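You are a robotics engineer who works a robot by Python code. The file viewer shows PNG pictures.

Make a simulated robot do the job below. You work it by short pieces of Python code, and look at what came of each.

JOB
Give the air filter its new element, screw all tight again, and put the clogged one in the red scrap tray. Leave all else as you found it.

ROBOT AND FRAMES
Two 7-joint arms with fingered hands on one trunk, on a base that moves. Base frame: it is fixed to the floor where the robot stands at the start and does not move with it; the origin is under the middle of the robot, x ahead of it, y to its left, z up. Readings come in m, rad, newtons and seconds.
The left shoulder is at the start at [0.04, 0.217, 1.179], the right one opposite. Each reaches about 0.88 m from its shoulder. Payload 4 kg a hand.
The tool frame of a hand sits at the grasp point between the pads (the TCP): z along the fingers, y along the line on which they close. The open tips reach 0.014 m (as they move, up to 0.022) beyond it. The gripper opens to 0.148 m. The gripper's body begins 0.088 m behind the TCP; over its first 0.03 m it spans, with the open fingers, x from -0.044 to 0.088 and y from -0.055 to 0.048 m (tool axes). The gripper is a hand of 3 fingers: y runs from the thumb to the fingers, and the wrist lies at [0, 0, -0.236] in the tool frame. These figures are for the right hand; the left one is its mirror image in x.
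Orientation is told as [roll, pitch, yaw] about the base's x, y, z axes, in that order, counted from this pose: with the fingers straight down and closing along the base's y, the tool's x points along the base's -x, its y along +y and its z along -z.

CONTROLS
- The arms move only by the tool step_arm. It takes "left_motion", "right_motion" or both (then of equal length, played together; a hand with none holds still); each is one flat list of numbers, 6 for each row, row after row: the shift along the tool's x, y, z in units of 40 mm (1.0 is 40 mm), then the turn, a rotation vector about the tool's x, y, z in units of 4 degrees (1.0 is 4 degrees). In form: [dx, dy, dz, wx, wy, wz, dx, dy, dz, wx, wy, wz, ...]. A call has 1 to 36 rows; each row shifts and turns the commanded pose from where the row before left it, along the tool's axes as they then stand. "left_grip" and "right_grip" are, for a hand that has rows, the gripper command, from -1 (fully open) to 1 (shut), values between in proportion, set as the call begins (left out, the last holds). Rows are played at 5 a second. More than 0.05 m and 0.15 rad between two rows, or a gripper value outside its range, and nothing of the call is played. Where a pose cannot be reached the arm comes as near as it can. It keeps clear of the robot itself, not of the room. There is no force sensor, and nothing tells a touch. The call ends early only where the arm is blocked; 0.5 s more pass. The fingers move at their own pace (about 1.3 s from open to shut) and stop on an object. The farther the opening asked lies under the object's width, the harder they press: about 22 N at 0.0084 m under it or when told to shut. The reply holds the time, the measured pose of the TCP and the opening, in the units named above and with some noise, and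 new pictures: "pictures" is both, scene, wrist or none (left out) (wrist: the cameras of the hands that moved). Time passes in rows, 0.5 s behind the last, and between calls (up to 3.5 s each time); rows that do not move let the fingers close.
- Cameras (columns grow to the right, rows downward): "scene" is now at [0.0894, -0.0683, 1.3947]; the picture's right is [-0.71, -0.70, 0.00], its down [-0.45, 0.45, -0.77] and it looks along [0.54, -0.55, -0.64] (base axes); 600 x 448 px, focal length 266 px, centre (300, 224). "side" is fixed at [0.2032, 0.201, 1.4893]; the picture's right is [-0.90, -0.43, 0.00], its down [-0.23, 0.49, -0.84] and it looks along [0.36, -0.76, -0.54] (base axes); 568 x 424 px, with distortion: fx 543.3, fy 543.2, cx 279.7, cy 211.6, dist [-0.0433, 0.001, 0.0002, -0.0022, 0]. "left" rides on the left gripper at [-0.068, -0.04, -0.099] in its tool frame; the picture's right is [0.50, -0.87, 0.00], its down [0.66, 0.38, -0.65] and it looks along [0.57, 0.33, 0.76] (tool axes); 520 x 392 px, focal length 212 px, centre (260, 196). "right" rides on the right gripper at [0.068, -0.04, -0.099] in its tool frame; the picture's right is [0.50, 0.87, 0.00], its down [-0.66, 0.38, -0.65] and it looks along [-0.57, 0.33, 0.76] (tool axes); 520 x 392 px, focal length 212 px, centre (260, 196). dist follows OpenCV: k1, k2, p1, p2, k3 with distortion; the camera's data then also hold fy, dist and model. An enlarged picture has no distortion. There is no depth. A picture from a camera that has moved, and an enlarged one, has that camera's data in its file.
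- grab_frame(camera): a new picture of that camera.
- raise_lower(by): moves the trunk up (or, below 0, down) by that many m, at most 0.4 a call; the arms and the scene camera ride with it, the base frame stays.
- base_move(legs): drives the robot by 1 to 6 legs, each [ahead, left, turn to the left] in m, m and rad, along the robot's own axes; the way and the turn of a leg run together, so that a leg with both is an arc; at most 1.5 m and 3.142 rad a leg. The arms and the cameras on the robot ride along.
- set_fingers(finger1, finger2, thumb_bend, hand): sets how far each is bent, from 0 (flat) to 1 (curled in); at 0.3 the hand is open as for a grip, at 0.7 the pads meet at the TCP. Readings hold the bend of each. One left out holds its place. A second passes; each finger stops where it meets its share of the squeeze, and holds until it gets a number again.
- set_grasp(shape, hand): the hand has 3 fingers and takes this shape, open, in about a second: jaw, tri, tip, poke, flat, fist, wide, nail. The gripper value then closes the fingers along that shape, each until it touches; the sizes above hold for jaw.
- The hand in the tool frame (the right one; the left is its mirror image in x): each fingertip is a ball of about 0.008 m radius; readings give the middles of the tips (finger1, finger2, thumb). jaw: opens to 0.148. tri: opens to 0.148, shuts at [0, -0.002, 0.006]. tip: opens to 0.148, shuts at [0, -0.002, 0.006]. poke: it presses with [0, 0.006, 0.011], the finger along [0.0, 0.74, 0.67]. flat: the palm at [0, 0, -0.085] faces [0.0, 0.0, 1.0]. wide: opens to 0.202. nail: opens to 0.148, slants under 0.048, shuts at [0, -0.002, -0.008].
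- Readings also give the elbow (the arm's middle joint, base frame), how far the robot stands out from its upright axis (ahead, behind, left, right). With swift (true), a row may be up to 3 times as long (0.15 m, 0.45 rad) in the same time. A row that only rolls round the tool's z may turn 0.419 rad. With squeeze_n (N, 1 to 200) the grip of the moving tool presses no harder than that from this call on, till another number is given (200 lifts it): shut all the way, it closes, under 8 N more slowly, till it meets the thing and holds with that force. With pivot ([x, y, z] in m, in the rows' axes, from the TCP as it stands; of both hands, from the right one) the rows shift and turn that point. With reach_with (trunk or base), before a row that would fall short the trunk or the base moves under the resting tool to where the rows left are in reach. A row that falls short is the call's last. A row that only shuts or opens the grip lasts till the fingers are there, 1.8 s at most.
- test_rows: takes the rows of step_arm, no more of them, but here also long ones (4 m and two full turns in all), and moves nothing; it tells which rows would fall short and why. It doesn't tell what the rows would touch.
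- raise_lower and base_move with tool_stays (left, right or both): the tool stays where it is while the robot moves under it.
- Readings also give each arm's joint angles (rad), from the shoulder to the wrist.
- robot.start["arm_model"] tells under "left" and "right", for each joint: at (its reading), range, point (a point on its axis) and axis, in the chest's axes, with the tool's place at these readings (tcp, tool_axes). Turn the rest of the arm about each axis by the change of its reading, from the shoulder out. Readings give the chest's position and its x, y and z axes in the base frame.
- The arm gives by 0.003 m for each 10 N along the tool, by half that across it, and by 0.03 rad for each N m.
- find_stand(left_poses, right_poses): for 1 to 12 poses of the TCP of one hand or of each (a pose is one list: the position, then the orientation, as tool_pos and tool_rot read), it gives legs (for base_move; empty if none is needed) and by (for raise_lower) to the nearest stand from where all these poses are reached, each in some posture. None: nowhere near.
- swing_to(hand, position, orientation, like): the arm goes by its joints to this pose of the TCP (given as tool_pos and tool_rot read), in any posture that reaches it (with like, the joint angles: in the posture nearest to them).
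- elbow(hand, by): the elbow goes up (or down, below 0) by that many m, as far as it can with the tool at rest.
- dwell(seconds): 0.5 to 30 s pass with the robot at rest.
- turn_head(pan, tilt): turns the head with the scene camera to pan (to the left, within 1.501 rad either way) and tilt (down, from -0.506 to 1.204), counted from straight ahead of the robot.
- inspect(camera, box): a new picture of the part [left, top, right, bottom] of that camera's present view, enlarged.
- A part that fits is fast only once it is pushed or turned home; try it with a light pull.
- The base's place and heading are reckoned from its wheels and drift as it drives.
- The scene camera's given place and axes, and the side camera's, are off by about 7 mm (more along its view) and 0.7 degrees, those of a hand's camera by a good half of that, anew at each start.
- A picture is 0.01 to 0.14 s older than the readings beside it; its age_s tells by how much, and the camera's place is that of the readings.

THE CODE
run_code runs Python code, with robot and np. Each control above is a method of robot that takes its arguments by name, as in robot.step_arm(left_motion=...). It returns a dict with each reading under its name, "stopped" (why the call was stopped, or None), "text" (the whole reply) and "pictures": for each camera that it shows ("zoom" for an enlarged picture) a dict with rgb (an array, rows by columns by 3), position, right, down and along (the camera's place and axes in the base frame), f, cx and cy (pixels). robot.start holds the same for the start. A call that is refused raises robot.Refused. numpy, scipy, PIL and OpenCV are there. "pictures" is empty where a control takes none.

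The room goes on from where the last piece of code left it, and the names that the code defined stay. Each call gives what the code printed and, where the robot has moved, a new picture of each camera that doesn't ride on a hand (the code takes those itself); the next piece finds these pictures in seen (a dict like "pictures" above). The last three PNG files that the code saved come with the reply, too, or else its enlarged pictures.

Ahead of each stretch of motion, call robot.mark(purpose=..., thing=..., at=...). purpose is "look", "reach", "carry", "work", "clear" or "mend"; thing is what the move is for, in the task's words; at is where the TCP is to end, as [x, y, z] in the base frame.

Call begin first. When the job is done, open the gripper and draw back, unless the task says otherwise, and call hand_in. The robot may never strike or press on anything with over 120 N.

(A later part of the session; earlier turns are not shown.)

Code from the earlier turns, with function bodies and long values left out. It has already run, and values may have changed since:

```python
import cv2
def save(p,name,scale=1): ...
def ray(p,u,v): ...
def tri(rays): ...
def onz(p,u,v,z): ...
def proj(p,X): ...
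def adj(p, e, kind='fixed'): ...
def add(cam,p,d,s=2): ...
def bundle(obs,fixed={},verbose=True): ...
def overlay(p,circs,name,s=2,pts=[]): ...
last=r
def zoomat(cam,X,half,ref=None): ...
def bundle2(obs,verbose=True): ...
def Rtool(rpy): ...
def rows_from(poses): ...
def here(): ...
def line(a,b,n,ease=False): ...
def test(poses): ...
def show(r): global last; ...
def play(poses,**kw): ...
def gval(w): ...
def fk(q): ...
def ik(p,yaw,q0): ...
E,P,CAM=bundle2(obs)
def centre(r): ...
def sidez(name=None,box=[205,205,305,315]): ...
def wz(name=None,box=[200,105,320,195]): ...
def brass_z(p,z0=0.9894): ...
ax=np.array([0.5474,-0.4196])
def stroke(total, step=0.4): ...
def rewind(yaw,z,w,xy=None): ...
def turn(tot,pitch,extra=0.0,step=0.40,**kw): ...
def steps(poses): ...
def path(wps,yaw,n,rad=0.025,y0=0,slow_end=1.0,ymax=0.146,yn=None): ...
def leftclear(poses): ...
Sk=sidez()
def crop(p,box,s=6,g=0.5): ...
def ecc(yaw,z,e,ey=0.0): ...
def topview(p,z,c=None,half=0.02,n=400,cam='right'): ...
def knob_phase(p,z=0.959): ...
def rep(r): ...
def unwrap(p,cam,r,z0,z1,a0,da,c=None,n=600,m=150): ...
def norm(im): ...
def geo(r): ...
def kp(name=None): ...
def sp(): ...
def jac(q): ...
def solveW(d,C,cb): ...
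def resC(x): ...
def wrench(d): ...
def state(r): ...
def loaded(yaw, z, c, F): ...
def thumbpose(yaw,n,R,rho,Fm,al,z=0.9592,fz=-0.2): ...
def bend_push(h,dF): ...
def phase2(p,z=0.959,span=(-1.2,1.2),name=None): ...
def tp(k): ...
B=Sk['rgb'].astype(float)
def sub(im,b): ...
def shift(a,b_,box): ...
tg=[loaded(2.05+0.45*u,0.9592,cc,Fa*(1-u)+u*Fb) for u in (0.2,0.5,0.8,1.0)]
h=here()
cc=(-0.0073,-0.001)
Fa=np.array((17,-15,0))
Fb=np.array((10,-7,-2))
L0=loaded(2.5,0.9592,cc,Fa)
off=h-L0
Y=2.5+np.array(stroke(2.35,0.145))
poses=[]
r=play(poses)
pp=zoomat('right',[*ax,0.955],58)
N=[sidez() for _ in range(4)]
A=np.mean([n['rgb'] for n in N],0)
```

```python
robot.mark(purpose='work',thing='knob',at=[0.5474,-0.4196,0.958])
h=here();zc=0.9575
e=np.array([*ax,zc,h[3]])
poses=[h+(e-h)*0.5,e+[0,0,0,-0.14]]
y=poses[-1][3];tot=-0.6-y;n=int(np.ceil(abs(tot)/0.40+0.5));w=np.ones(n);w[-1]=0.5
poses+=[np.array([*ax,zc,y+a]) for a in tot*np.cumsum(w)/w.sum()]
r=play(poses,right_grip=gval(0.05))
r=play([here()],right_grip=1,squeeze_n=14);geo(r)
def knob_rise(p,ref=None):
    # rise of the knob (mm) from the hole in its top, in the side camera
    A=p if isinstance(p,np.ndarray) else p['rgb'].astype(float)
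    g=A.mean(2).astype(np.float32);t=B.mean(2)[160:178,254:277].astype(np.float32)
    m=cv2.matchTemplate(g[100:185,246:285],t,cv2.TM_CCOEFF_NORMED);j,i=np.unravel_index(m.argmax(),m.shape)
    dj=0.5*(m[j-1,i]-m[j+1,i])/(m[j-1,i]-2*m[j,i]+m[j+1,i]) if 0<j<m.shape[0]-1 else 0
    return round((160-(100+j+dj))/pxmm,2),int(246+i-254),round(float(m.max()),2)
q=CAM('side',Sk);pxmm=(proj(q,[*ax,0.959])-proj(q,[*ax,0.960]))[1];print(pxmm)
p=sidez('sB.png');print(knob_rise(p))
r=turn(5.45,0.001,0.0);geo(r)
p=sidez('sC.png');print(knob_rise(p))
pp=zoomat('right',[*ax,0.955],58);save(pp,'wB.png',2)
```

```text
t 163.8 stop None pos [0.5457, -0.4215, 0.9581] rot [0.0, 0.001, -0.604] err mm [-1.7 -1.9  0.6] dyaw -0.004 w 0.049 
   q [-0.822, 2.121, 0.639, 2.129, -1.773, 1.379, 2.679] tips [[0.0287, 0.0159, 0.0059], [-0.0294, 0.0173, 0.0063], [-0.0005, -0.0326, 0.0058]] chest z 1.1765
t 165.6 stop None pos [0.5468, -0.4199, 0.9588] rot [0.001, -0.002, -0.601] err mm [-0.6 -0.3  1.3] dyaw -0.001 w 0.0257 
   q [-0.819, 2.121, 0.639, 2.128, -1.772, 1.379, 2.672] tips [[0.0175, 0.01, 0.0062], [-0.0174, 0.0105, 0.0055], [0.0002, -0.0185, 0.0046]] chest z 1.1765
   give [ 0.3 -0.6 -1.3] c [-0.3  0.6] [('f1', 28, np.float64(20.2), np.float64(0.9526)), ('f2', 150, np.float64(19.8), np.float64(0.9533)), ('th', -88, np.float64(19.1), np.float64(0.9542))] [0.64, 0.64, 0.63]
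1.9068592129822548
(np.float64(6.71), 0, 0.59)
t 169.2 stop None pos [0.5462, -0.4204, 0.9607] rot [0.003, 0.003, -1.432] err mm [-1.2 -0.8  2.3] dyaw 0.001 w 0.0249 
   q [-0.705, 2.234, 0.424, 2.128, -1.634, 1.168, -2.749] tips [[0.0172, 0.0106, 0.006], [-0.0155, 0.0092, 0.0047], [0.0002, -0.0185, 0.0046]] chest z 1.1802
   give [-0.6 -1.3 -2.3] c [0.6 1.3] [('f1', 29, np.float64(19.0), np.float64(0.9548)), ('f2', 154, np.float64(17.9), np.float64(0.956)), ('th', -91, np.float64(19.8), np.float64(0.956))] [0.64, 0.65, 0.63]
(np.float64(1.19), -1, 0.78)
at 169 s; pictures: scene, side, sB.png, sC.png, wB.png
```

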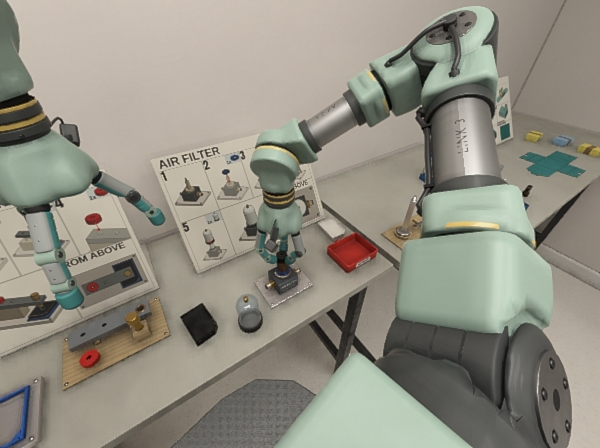

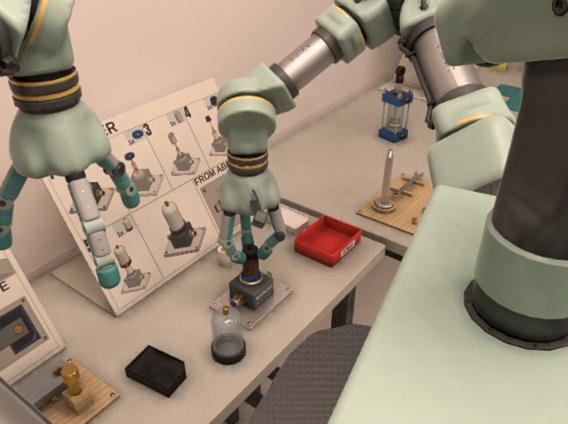

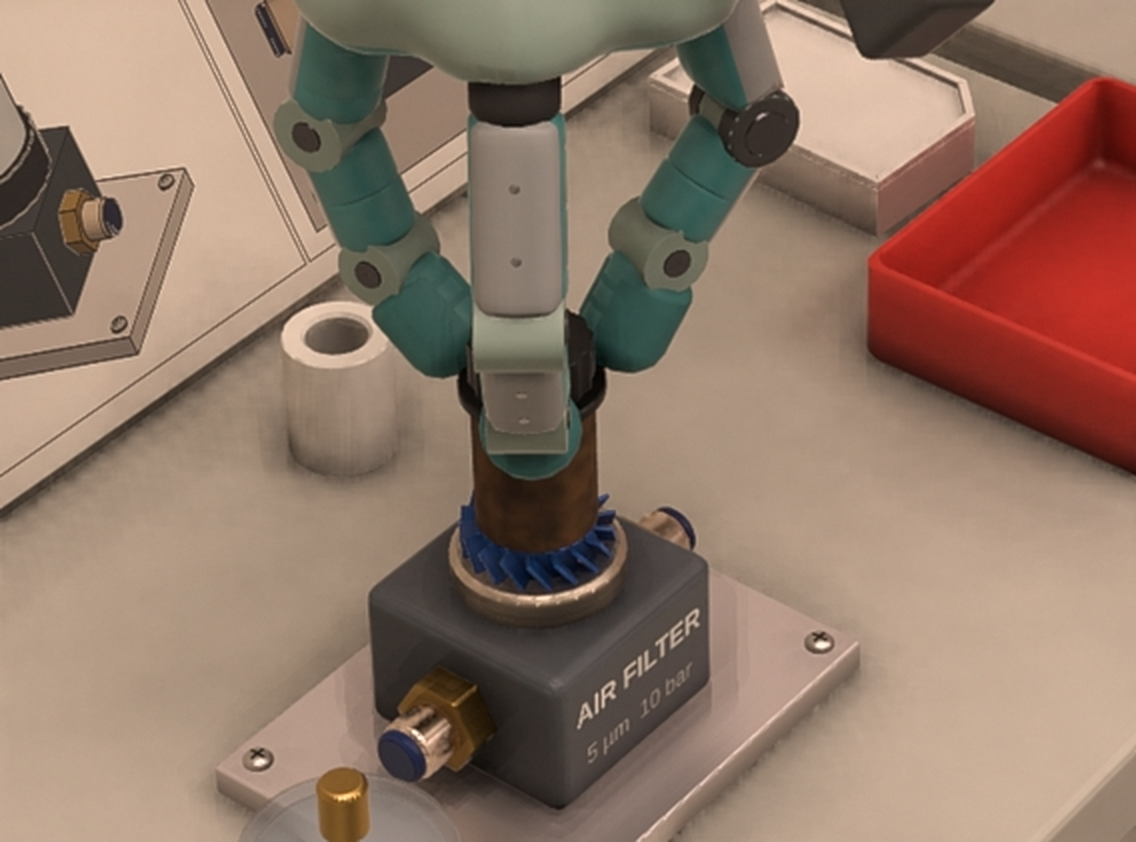

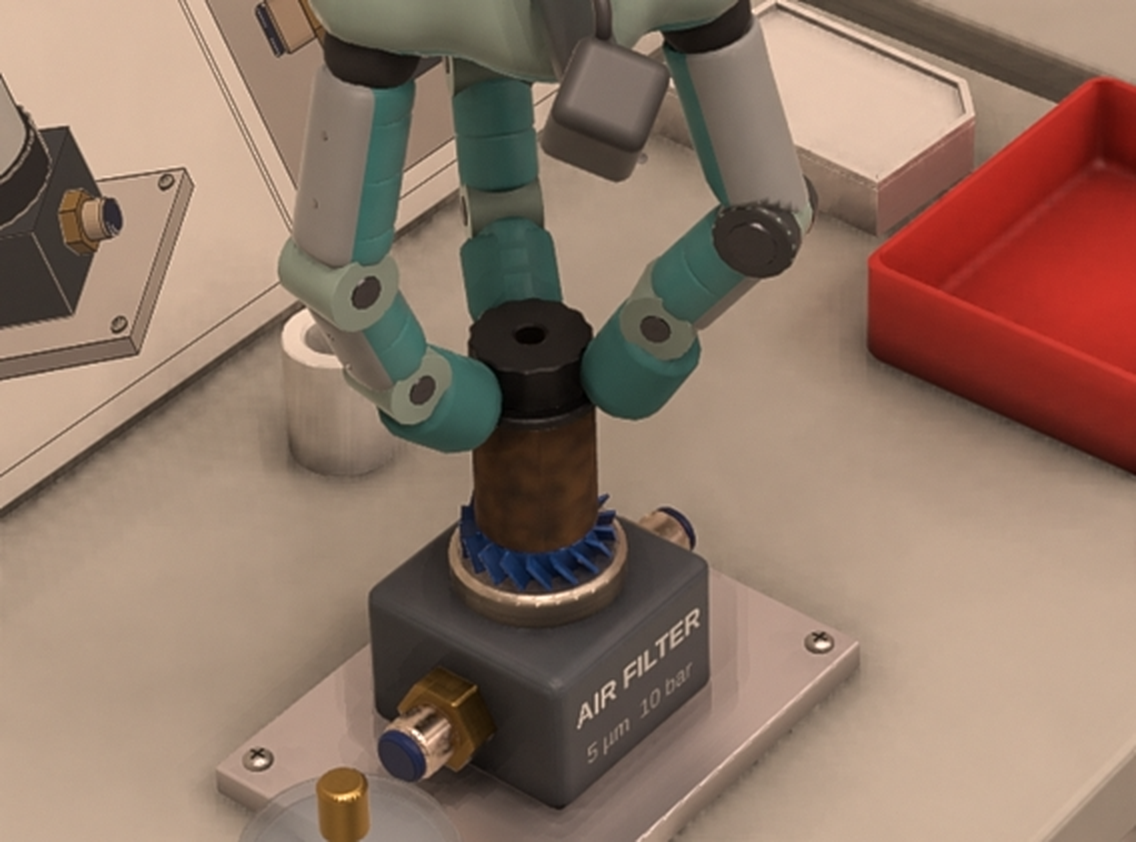

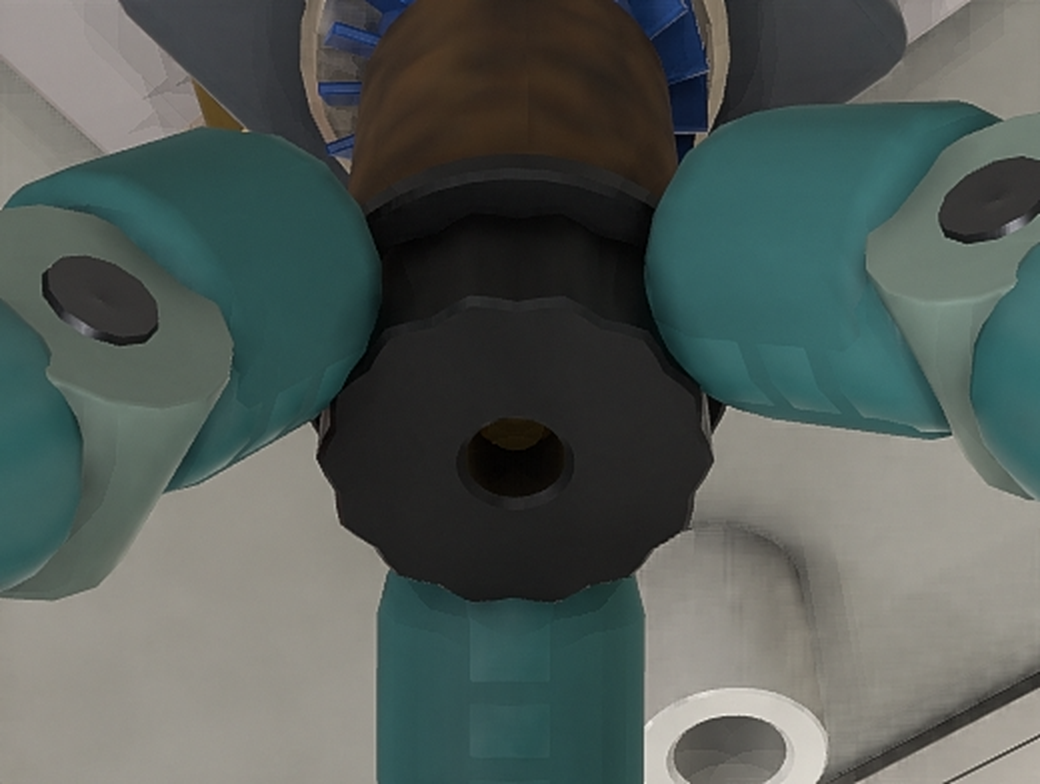

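```python
def kcycle(rise,extra=0.0015,tot=5.45):
    r=rewind(-0.6,0.9565+rise,0.044,ax)
    r=play([here()],right_grip=1,squeeze_n=14);geo(r)
    r=turn(tot,0.001,extra);geo(r)
    N=[sidez() for _ in range(3)];A=np.mean([n['rgb'] for n in N],0);save(N[0],'sC.png',2)
    print('rise',knob_rise(A));return r
r=kcycle(0.0013)
pp=zoomat('right',[*ax,0.955],58);save(pp,'wB.png',2)
```

```text
t 173.7 stop None pos [0.5465, -0.421, 0.9595] rot [0.0, -0.001, -0.604] err mm [-0.9 -1.4  1.7] dyaw -0.004 w 0.0425 
   q [-0.819, 2.126, 0.632, 2.128, -1.77, 1.368, 2.683] tips [[0.0264, 0.0145, 0.0061], [-0.0255, 0.0148, 0.0064], [-0.0003, -0.0299, 0.0061]] chest z 1.1775
t 174.9 stop None pos [0.5466, -0.4205, 0.9607] rot [0.0, -0.002, -0.599] err mm [-0.8 -0.9  2.9] dyaw 0.001 w 0.0227 
   q [-0.815, 2.128, 0.632, 2.128, -1.768, 1.37, 2.676] tips [[0.0184, 0.01, 0.0068], [-0.017, 0.0094, 0.0065], [0.0004, -0.019, 0.0062]] chest z 1.1775
   give [ 0.1 -1.2 -2.9] c [-0.1  1.2] [('f1', 25, np.float64(20.5), np.float64(0.9539)), ('f2', 154, np.float64(18.7), np.float64(0.9542)), ('th', -88, np.float64(20.2), np.float64(0.9545))] [0.63, 0.63, 0.64]
t 178.5 stop None pos [0.5458, -0.4209, 0.9629] rot [0.003, -0.004, -1.433] err mm [-1.6 -1.3  2.7] dyaw 0.0 w 0.0212 
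   q [-0.684, 2.244, 0.415, 2.129, -1.623, 1.173, -2.751] tips [[0.0169, 0.0092, 0.0049], [-0.0137, 0.0093, 0.0056], [0.0004, -0.0177, 0.0055]] chest z 1.1762
   give [-1.1 -1.8 -2.7] c [1.1 1.7] [('f1', 25, np.float64(17.5), np.float64(0.958)), ('f2', 153, np.float64(16.6), np.float64(0.9574)), ('th', -92, np.float64(19.5), np.float64(0.9573))] [0.65, 0.66, 0.65]
rise (np.float64(2.17), 0, 0.79)
at 178 s; pictures: scene, side, sC.png, wB.png
```

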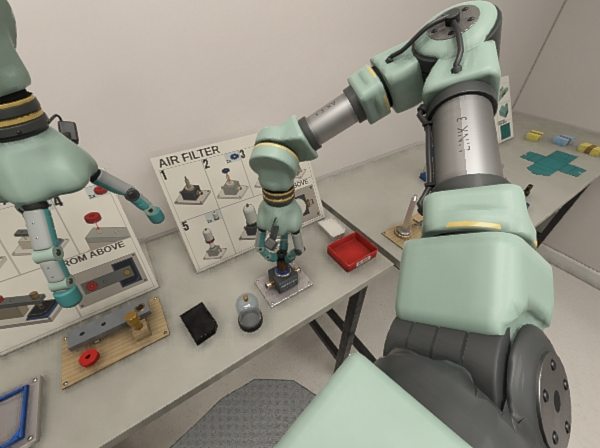

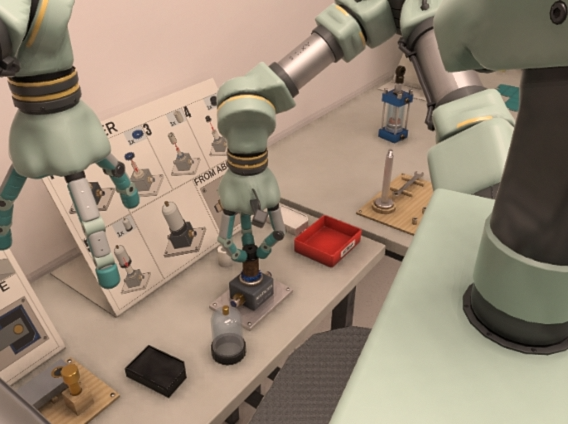

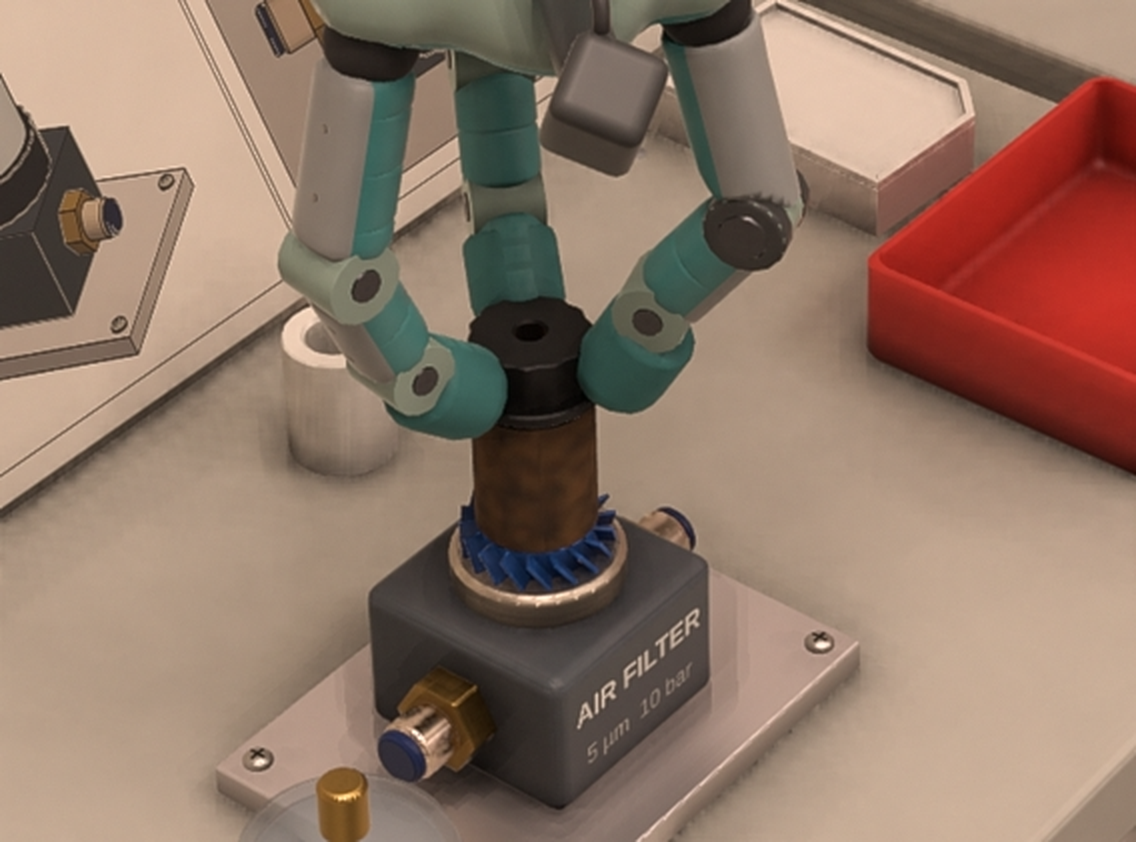

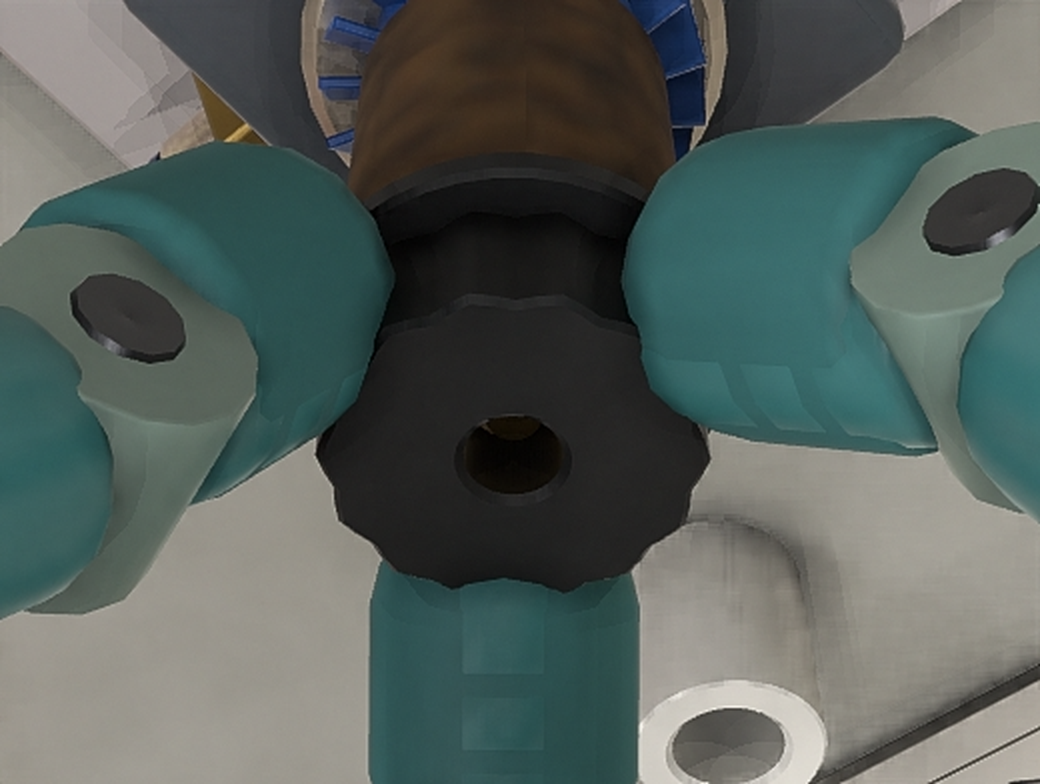

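```python
def kcycle(rise,lift=0.003,tot=5.45):
    r=rewind(-0.6,0.9562+rise,0.044,ax)
    r=play([here()],right_grip=1,squeeze_n=14);geo(r)
    h=here();A=stroke(tot);n=len(A)
    r=play([h+[0,0,0.001*a/6.283+lift*np.clip((i-(n-5))/4,0,1),a] for i,a in enumerate(A)]);geo(r)
    N=[sidez() for _ in range(3)];A=np.mean([n['rgb'] for n in N],0);save(N[0],'sC.png',2)
    print('rise',knob_rise(A));return r
r=kcycle(0.0022)
pp=zoomat('right',[*ax,0.955],58);save(pp,'wB.png',2)
```

```text
t 183.0 stop None pos [0.5465, -0.4207, 0.9592] rot [0.002, 0.003, -0.602] err mm [-0.9 -1.1  0.8] dyaw -0.002 w 0.0425 
   q [-0.812, 2.131, 0.621, 2.124, -1.758, 1.36, 2.677] tips [[0.0259, 0.0139, 0.0056], [-0.0263, 0.0147, 0.006], [0.0, -0.0305, 0.0063]] chest z 1.1786
t 184.6 stop None pos [0.547, -0.4203, 0.9608] rot [0.006, 0.001, -0.597] err mm [-0.4 -0.7  2.4] dyaw 0.003 w 0.0255 
   q [-0.806, 2.129, 0.621, 2.122, -1.756, 1.361, 2.669] tips [[0.0173, 0.0087, 0.0044], [-0.0163, 0.0081, 0.0045], [0.0005, -0.018, 0.0052]] chest z 1.1786
   give [-0.1 -0.8 -2.4] c [0.1 0.8] [('f1', 25, np.float64(19.0), np.float64(0.9565)), ('f2', 156, np.float64(17.9), np.float64(0.9563)), ('th', -89, np.float64(18.8), np.float64(0.9555))] [0.65, 0.66, 0.64]
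t 188.2 stop None pos [0.5463, -0.4212, 0.9626] rot [0.002, 0.001, -1.435] err mm [-1.1 -1.6  0.3] dyaw -0.002 w 0.0254 
   q [-0.696, 2.231, 0.435, 2.129, -1.635, 1.189, -2.751] tips [[0.0158, 0.0108, 0.0034], [-0.0158, 0.0071, 0.0049], [0.0003, -0.0171, 0.0053]] chest z 1.179
   give [-1.4 -1.3 -0.3] c [1.4 1.3] [('f1', 33, np.float64(17.2), np.float64(0.9592)), ('f2', 161, np.float64(18.2), np.float64(0.9577)), ('th', -94, np.float64(18.4), np.float64(0.9573))] [0.65, 0.66, 0.64]
rise (np.float64(3.03), 0, 0.81)
at 188 s; pictures: scene, side, sC.png, wB.png
```

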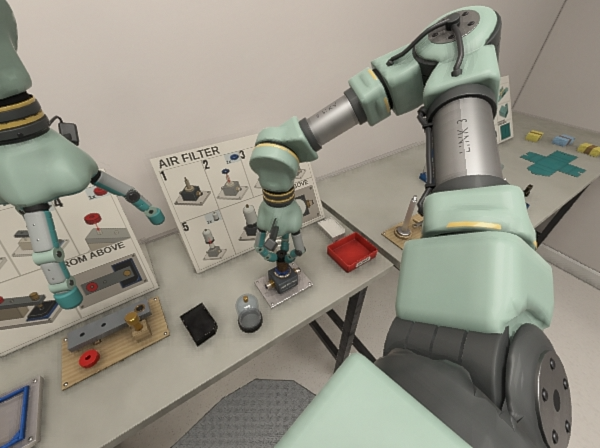

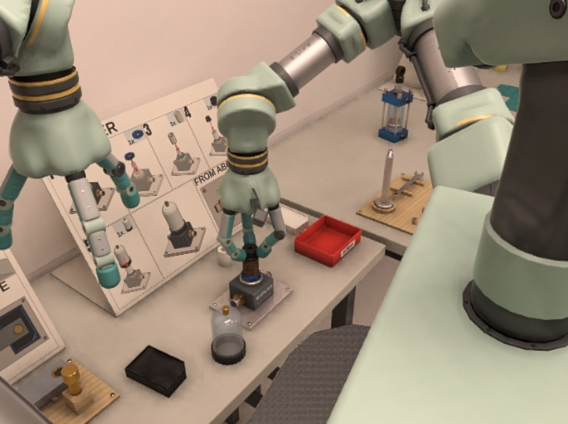

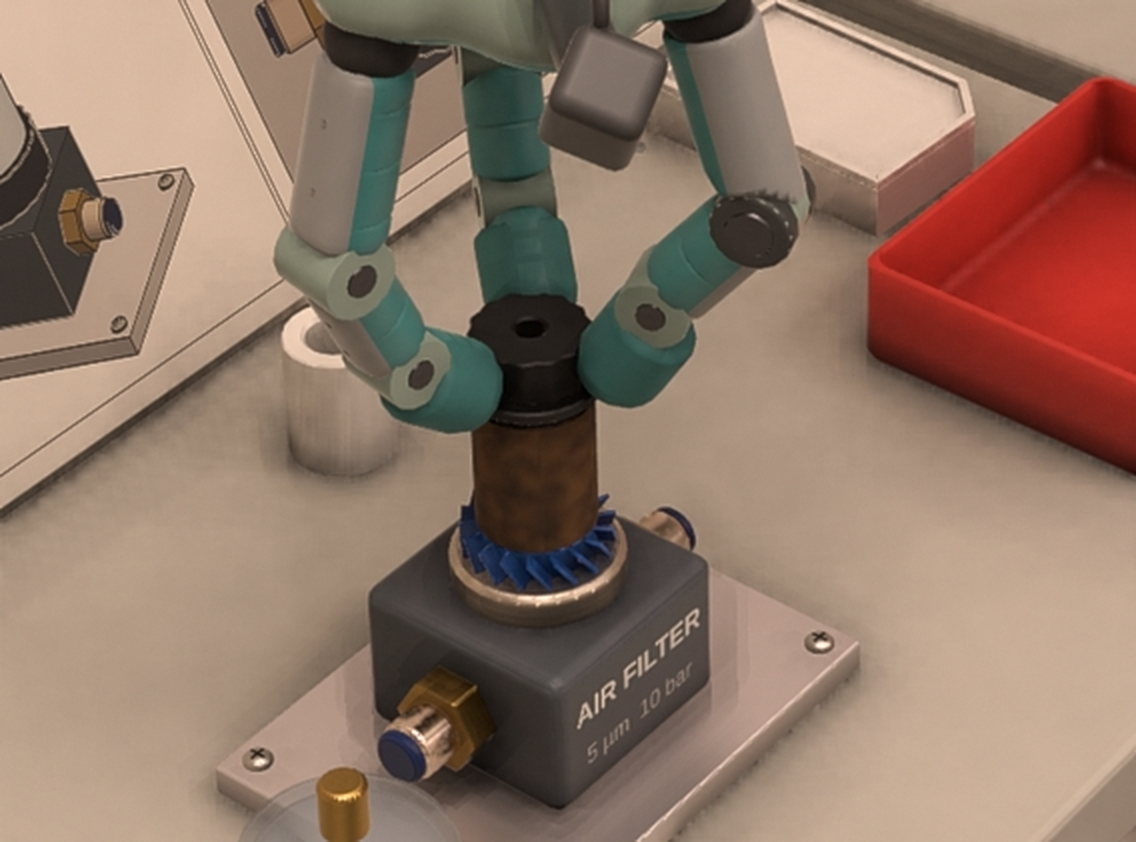

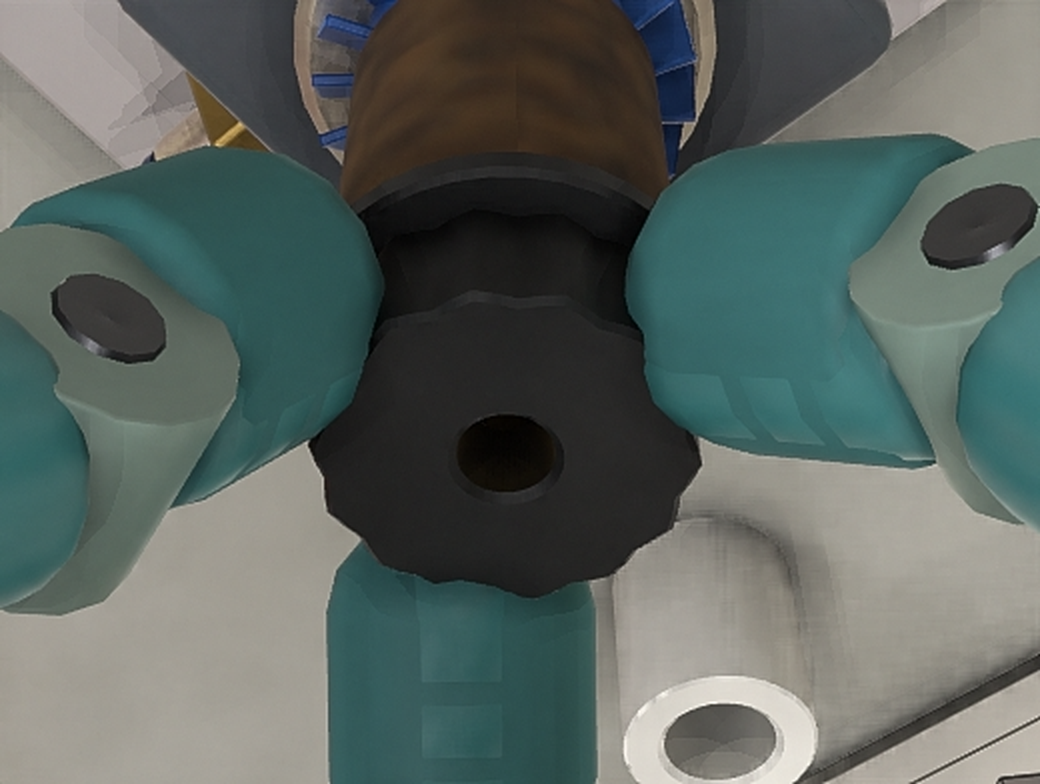

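```python
r=kcycle(0.0028)
pp=zoomat('right',[*ax,0.958],58);save(pp,'wB.png',2)
```

```text
t 192.6 stop None pos [0.5469, -0.4206, 0.9628] rot [0.002, -0.002, -0.606] err mm [-0.5 -1.   3.8] dyaw -0.006 w 0.0444 
   q [-0.81, 2.131, 0.625, 2.126, -1.761, 1.363, 2.681] tips [[0.0249, 0.0146, 0.006], [-0.0262, 0.0156, 0.0058], [-0.0001, -0.0304, 0.0061]] chest z 1.1798
t 194.0 stop None pos [0.5462, -0.4207, 0.963] rot [0.003, 0.002, -0.603] err mm [-1.2 -1.1  4. ] dyaw -0.003 w 0.0246 
   q [-0.806, 2.129, 0.623, 2.128, -1.759, 1.365, 2.677] tips [[0.0171, 0.0106, 0.0056], [-0.0183, 0.0097, 0.0045], [0.0002, -0.018, 0.0061]] chest z 1.1798
   give [ 0.4 -1.6 -4. ] c [-0.4  1.6] [('f1', 27, np.float64(19.7), np.float64(0.9575)), ('f2', 156, np.float64(19.7), np.float64(0.9585)), ('th', -88, np.float64(19.6), np.float64(0.9568))] [0.64, 0.64, 0.64]
t 197.5 stop None pos [0.5473, -0.4209, 0.9661] rot [-0.003, 0.0, -1.435] err mm [-0.1 -1.3  3.2] dyaw -0.002 w 0.0234 
   q [-0.686, 2.243, 0.422, 2.122, -1.614, 1.185, -2.765] tips [[0.0174, 0.0081, 0.0052], [-0.0137, 0.01, 0.0043], [0.0003, -0.0169, 0.005]] chest z 1.1795
   give [-1.3 -0.3 -3.2] c [1.3 0.3] [('f1', 26, np.float64(17.9), np.float64(0.9609)), ('f2', 147, np.float64(17.8), np.float64(0.9618)), ('th', -93, np.float64(17.2), np.float64(0.9612))] [0.65, 0.66, 0.64]
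rise (np.float64(6.72), -4, 0.79)
at 197 s; pictures: scene, side, sC.png, wB.png
```

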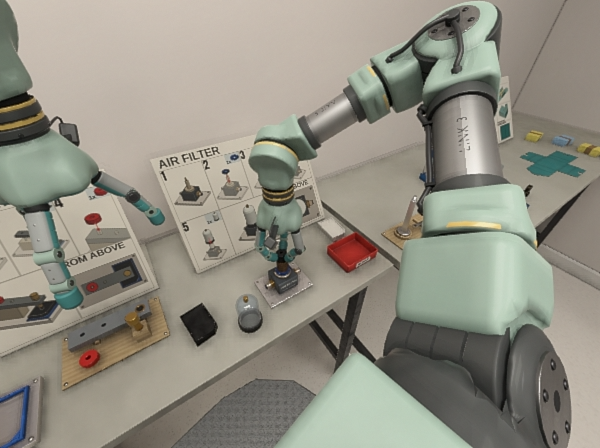

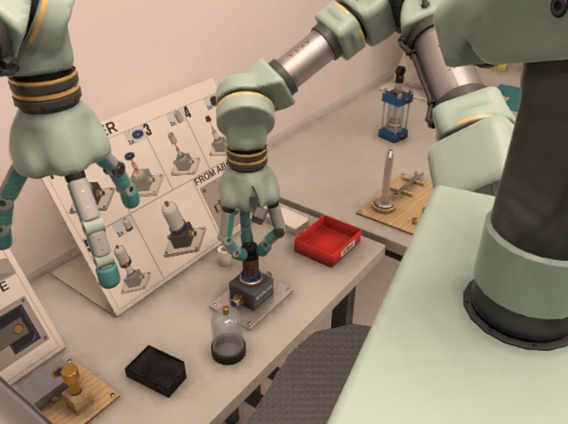

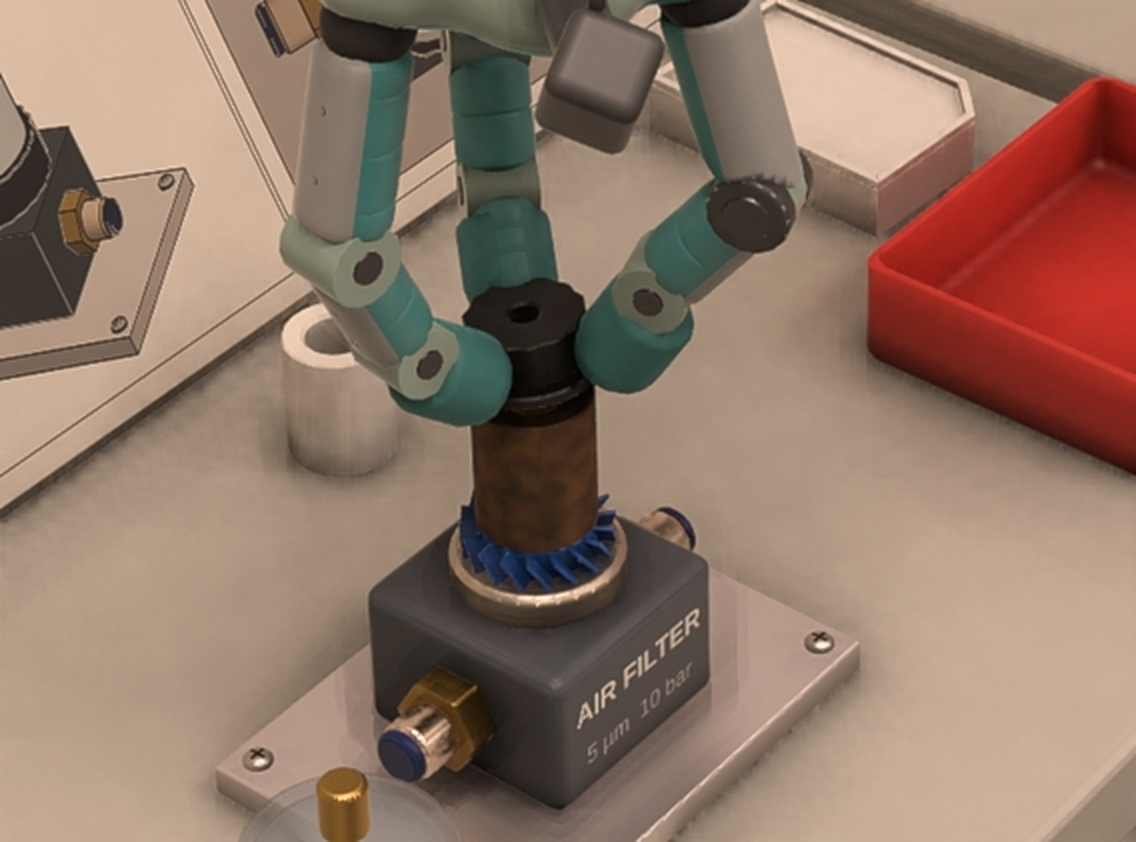

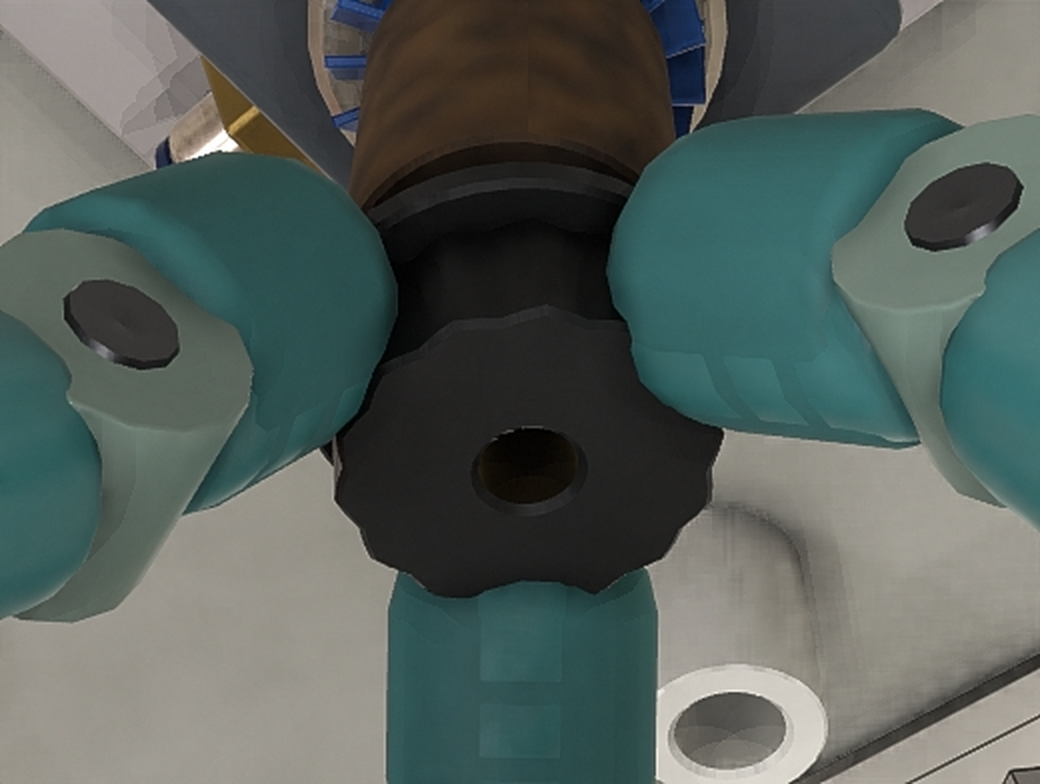

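```python
ZS=robot.inspect(camera='side',box=[20,60,380,330])['pictures']['zoom'];save(ZS,'ZS.png',2)
ZC=robot.inspect(camera='scene',box=[135,120,395,330])['pictures']['zoom'];save(ZC,'ZC.png',2)
print(ZS['rgb'].shape,ZC['rgb'].shape)
```

```text
return E,P,(lambda c,p:cam(c,p,E,N,D))

(421, 568, 3) (448, 600, 3)
at 197 s; pictures: ZS.png, ZC.png
```

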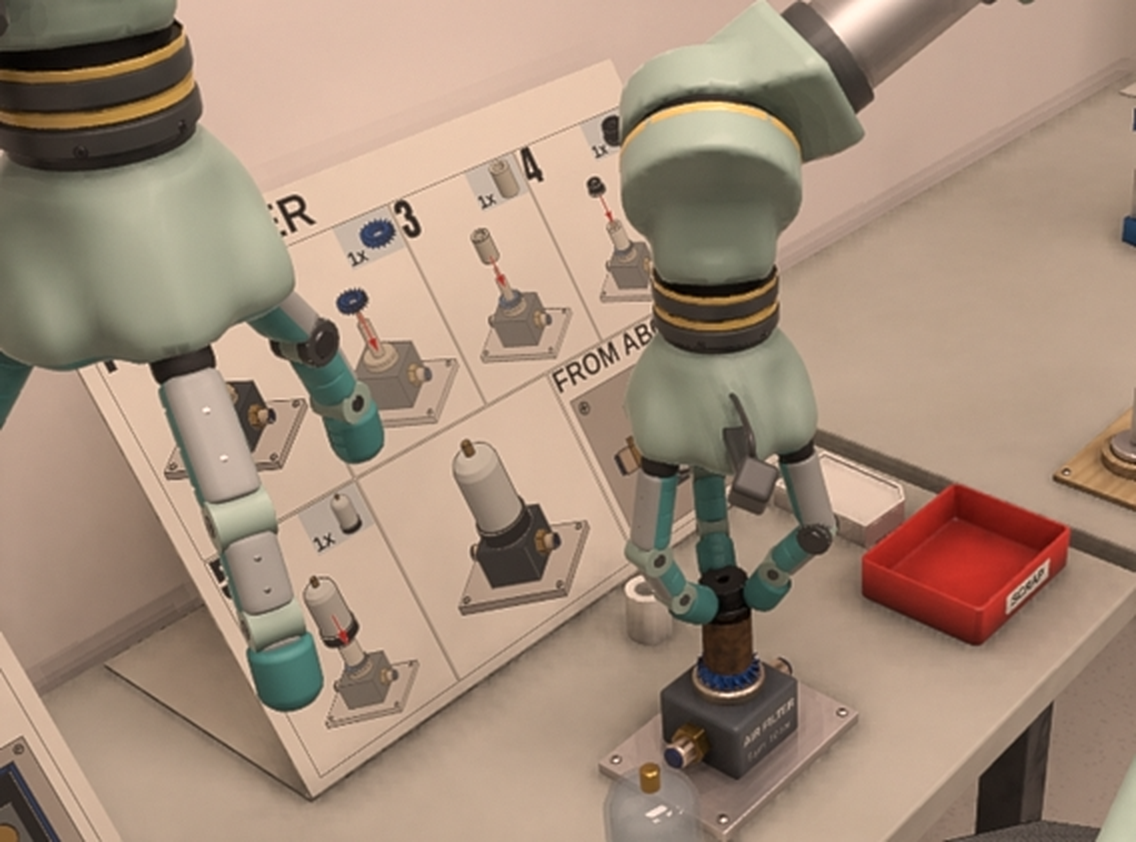

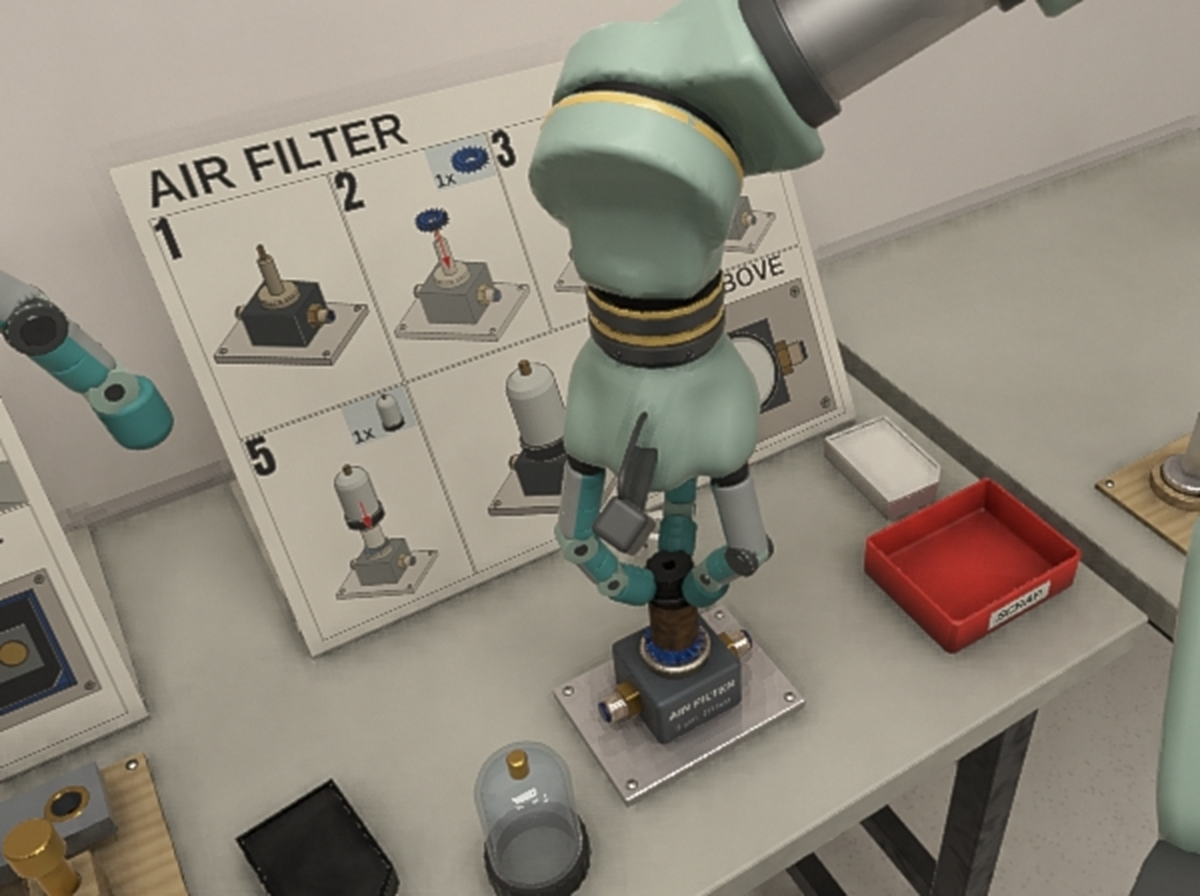

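```python
qs=CAM('side',ZS);qc=CAM('scene',ZC)
S=lambda u,v,z:onz(qs,u/2,v/2,z);Cc=lambda u,v,z:onz(qc,u/2,v/2,z)
print('foot L',S(311,799,0.851),Cc(313,657,0.851));print('foot mid',S(620,590,0.851),'foot R',Cc(858,422,0.851))
for nm,a,b in [('mid node',(356,479),(407,381)),('top node',(391,204),(489,131)),('low node',(458,682),(476,573))]:
    print(nm,tri([ray(qs,a[0]/2,a[1]/2),ray(qc,b[0]/2,b[1]/2)]))
print('plate',[np.round(Cc(u,v,0.857),4) for u,v in [(555,691),(630,797),(804,696),(722,606)]],[np.round(S(u,v,0.857),4) for u,v in [(599,765),(722,832),(859,711)]])
print('port',tri([ray(qs,785/2,663/2),ray(qc,746/2,638/2)]))
print('white tray',[np.round(Cc(u,v,0.868),4) for u,v in [(824,440),(886,503),(940,466),(888,416)]])
print('red tray',[np.round(Cc(u,v,0.879),4) for u,v in [(865,542),(953,622),(1081,553),(987,479)]],[np.round(S(u,v,0.879),4) for u,v in [(862,556),(977,610),(1071,529),(955,484)]])
print('tray floor', tri([ray(qs,955/2,517/2),ray(qc,983/2,506/2)]))
```

```text
foot L [ 0.7311 -0.2866  0.851 ] [ 0.732  -0.2861  0.851 ]
foot mid [ 0.6774 -0.518   0.851 ] foot R [ 0.6408 -0.693   0.851 ]
mid node (array([ 0.7743, -0.4073,  0.973 ]), [0.0006871233814676716, 0.0006871233814677488])
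top node (array([ 0.816 , -0.5191,  1.0868]), [0.0006839904815168989, 0.0006839904815168806])
low node (array([ 0.7105, -0.3925,  0.8597]), [0.000496194427823852, 0.0004961944278239359])
plate [array([ 0.6022, -0.3707,  0.857 ]), array([ 0.5176, -0.3549,  0.857 ]), array([ 0.4953, -0.4701,  0.857 ]), array([ 0.579 , -0.4857,  0.857 ])] [array([ 0.6019, -0.3697,  0.857 ]), array([ 0.5178, -0.3536,  0.857 ]), array([ 0.4921, -0.4706,  0.857 ])]
port (array([ 0.5339, -0.4612,  0.8843]), [7.976204053507679e-05, 7.976204053498706e-05])
white tray [array([ 0.6324, -0.643 ,  0.868 ]), array([ 0.5581, -0.6224,  0.868 ]), array([ 0.5549, -0.6789,  0.868 ]), array([ 0.6167, -0.6972,  0.868 ])]
red tray [array([ 0.5379, -0.5747,  0.879 ]), array([ 0.4572, -0.5597,  0.879 ]), array([ 0.4333, -0.6632,  0.879 ]), array([ 0.5171, -0.6796,  0.879 ])] [array([ 0.5393, -0.5807,  0.879 ]), array([ 0.4556, -0.5597,  0.879 ]), array([ 0.4314, -0.6642,  0.879 ]), array([ 0.5167, -0.6814,  0.879 ])]
tray floor (array([ 0.5143, -0.6768,  0.8567]), [0.0006110209065286334, 0.0006110209065288157])
at 197 s; pictures: none, as the robot has not moved
```

```python
pw=zoomat('right',[*ax,0.958],58);ps=sidez()
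X,e=tri([ray(CAM('right',pw),529/2,470/2),ray(CAM('side',ps),522/2,312/2)]);print('hole',X,e, 'in tool',Rtool(last['right_tool_rot']).T@(X-np.array(last['right_tool_pos'])))
kn_xy=np.array([0.590,-0.545])
robot.mark(purpose='carry',thing='knob',at=[*kn_xy,0.867])
poses=path([[*ax,0.992],[*(ax+(kn_xy-ax)*0.85),0.985],[*kn_xy,0.885]],4.0,14,rad=[0.014,0.05],y0=3)
print(np.round(poses,3));test(poses)
```

```text
hole [ 0.5485 -0.4172  0.9678] [0.0004889686635131604, 0.000488968663513044] in tool [ 0.0035  0.0017 -0.0017]
[[ 0.547 -0.42   0.969  4.85 ]
 [ 0.547 -0.42   0.979  4.85 ]
 [ 0.55  -0.427  0.99   4.85 ]
 [ 0.555 -0.443  0.99   4.773]
 [ 0.562 -0.462  0.989  4.695]
 [ 0.569 -0.482  0.988  4.618]
 [ 0.576 -0.503  0.983  4.541]
 [ 0.582 -0.52   0.97   4.464]
 [ 0.585 -0.531  0.952  4.386]
 [ 0.587 -0.536  0.933  4.309]
 [ 0.588 -0.539  0.915  4.232]
 [ 0.589 -0.542  0.901  4.155]
 [ 0.59  -0.544  0.891  4.077]
 [ 0.59  -0.545  0.885  4.   ]]
every row is in reach
right fingertips at the last pose, as now bent (base frame): [[0.606, -0.538, 0.884], [0.587, -0.563, 0.884], [0.576, -0.535, 0.884]]
at 197 s; pictures: scene, side, 353_zoom.png, 354_zoom.png
```

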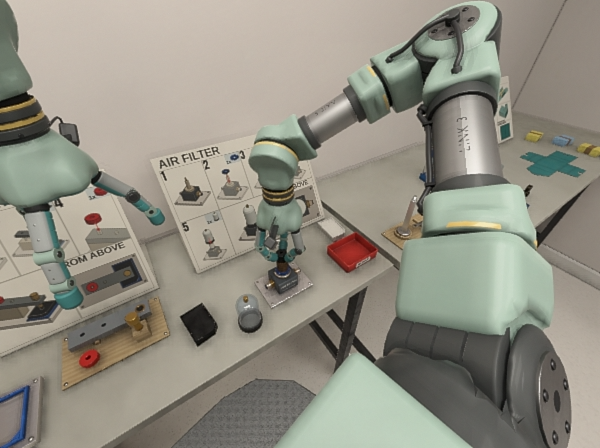

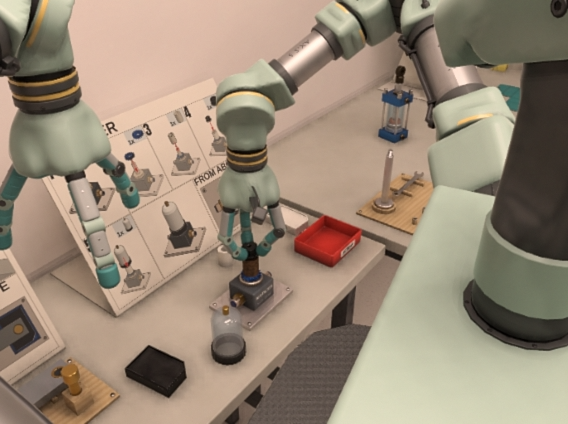

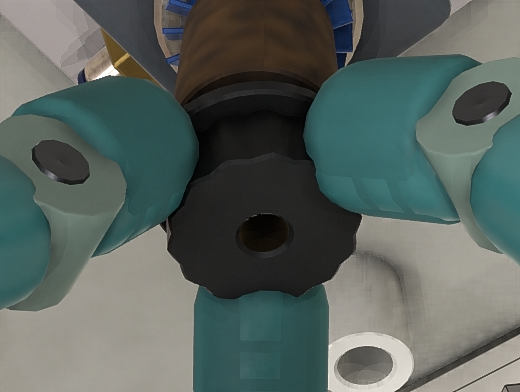

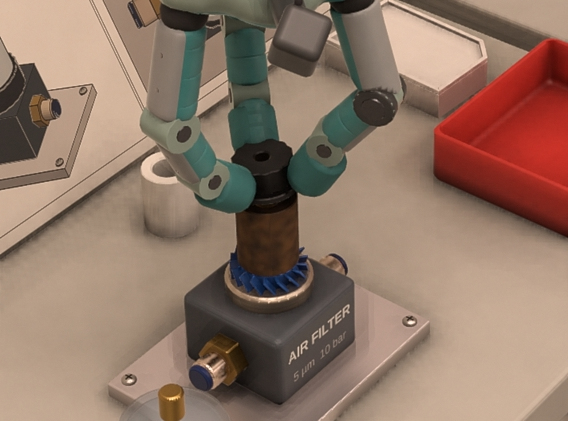

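```python
r=play(poses)
p1=zoomat('side',[*kn_xy,0.885],45);save(p1,'s1.png',2)
p2=zoomat('right',[*kn_xy,0.88],70);save(p2,'w1.png',2)
p3=zoomat('side',[*ax,0.93],45);save(p3,'s2.png',2)
```

```text
t 200.8 stop None pos [0.5879, -0.5478, 0.8883] rot [0.005, 0.004, -2.287] err mm [-2.1 -2.8  3.3] dyaw -0.004 w 0.0234 
   q [-0.881, 2.108, 0.351, 1.733, -1.583, 1.101, -2.323] tips [[0.0157, 0.0079, 0.0043], [-0.0137, 0.01, 0.0043], [0.0003, -0.0169, 0.005]] chest z 1.179
at 201 s; pictures: scene, side, s1.png, w1.png, s2.png
```

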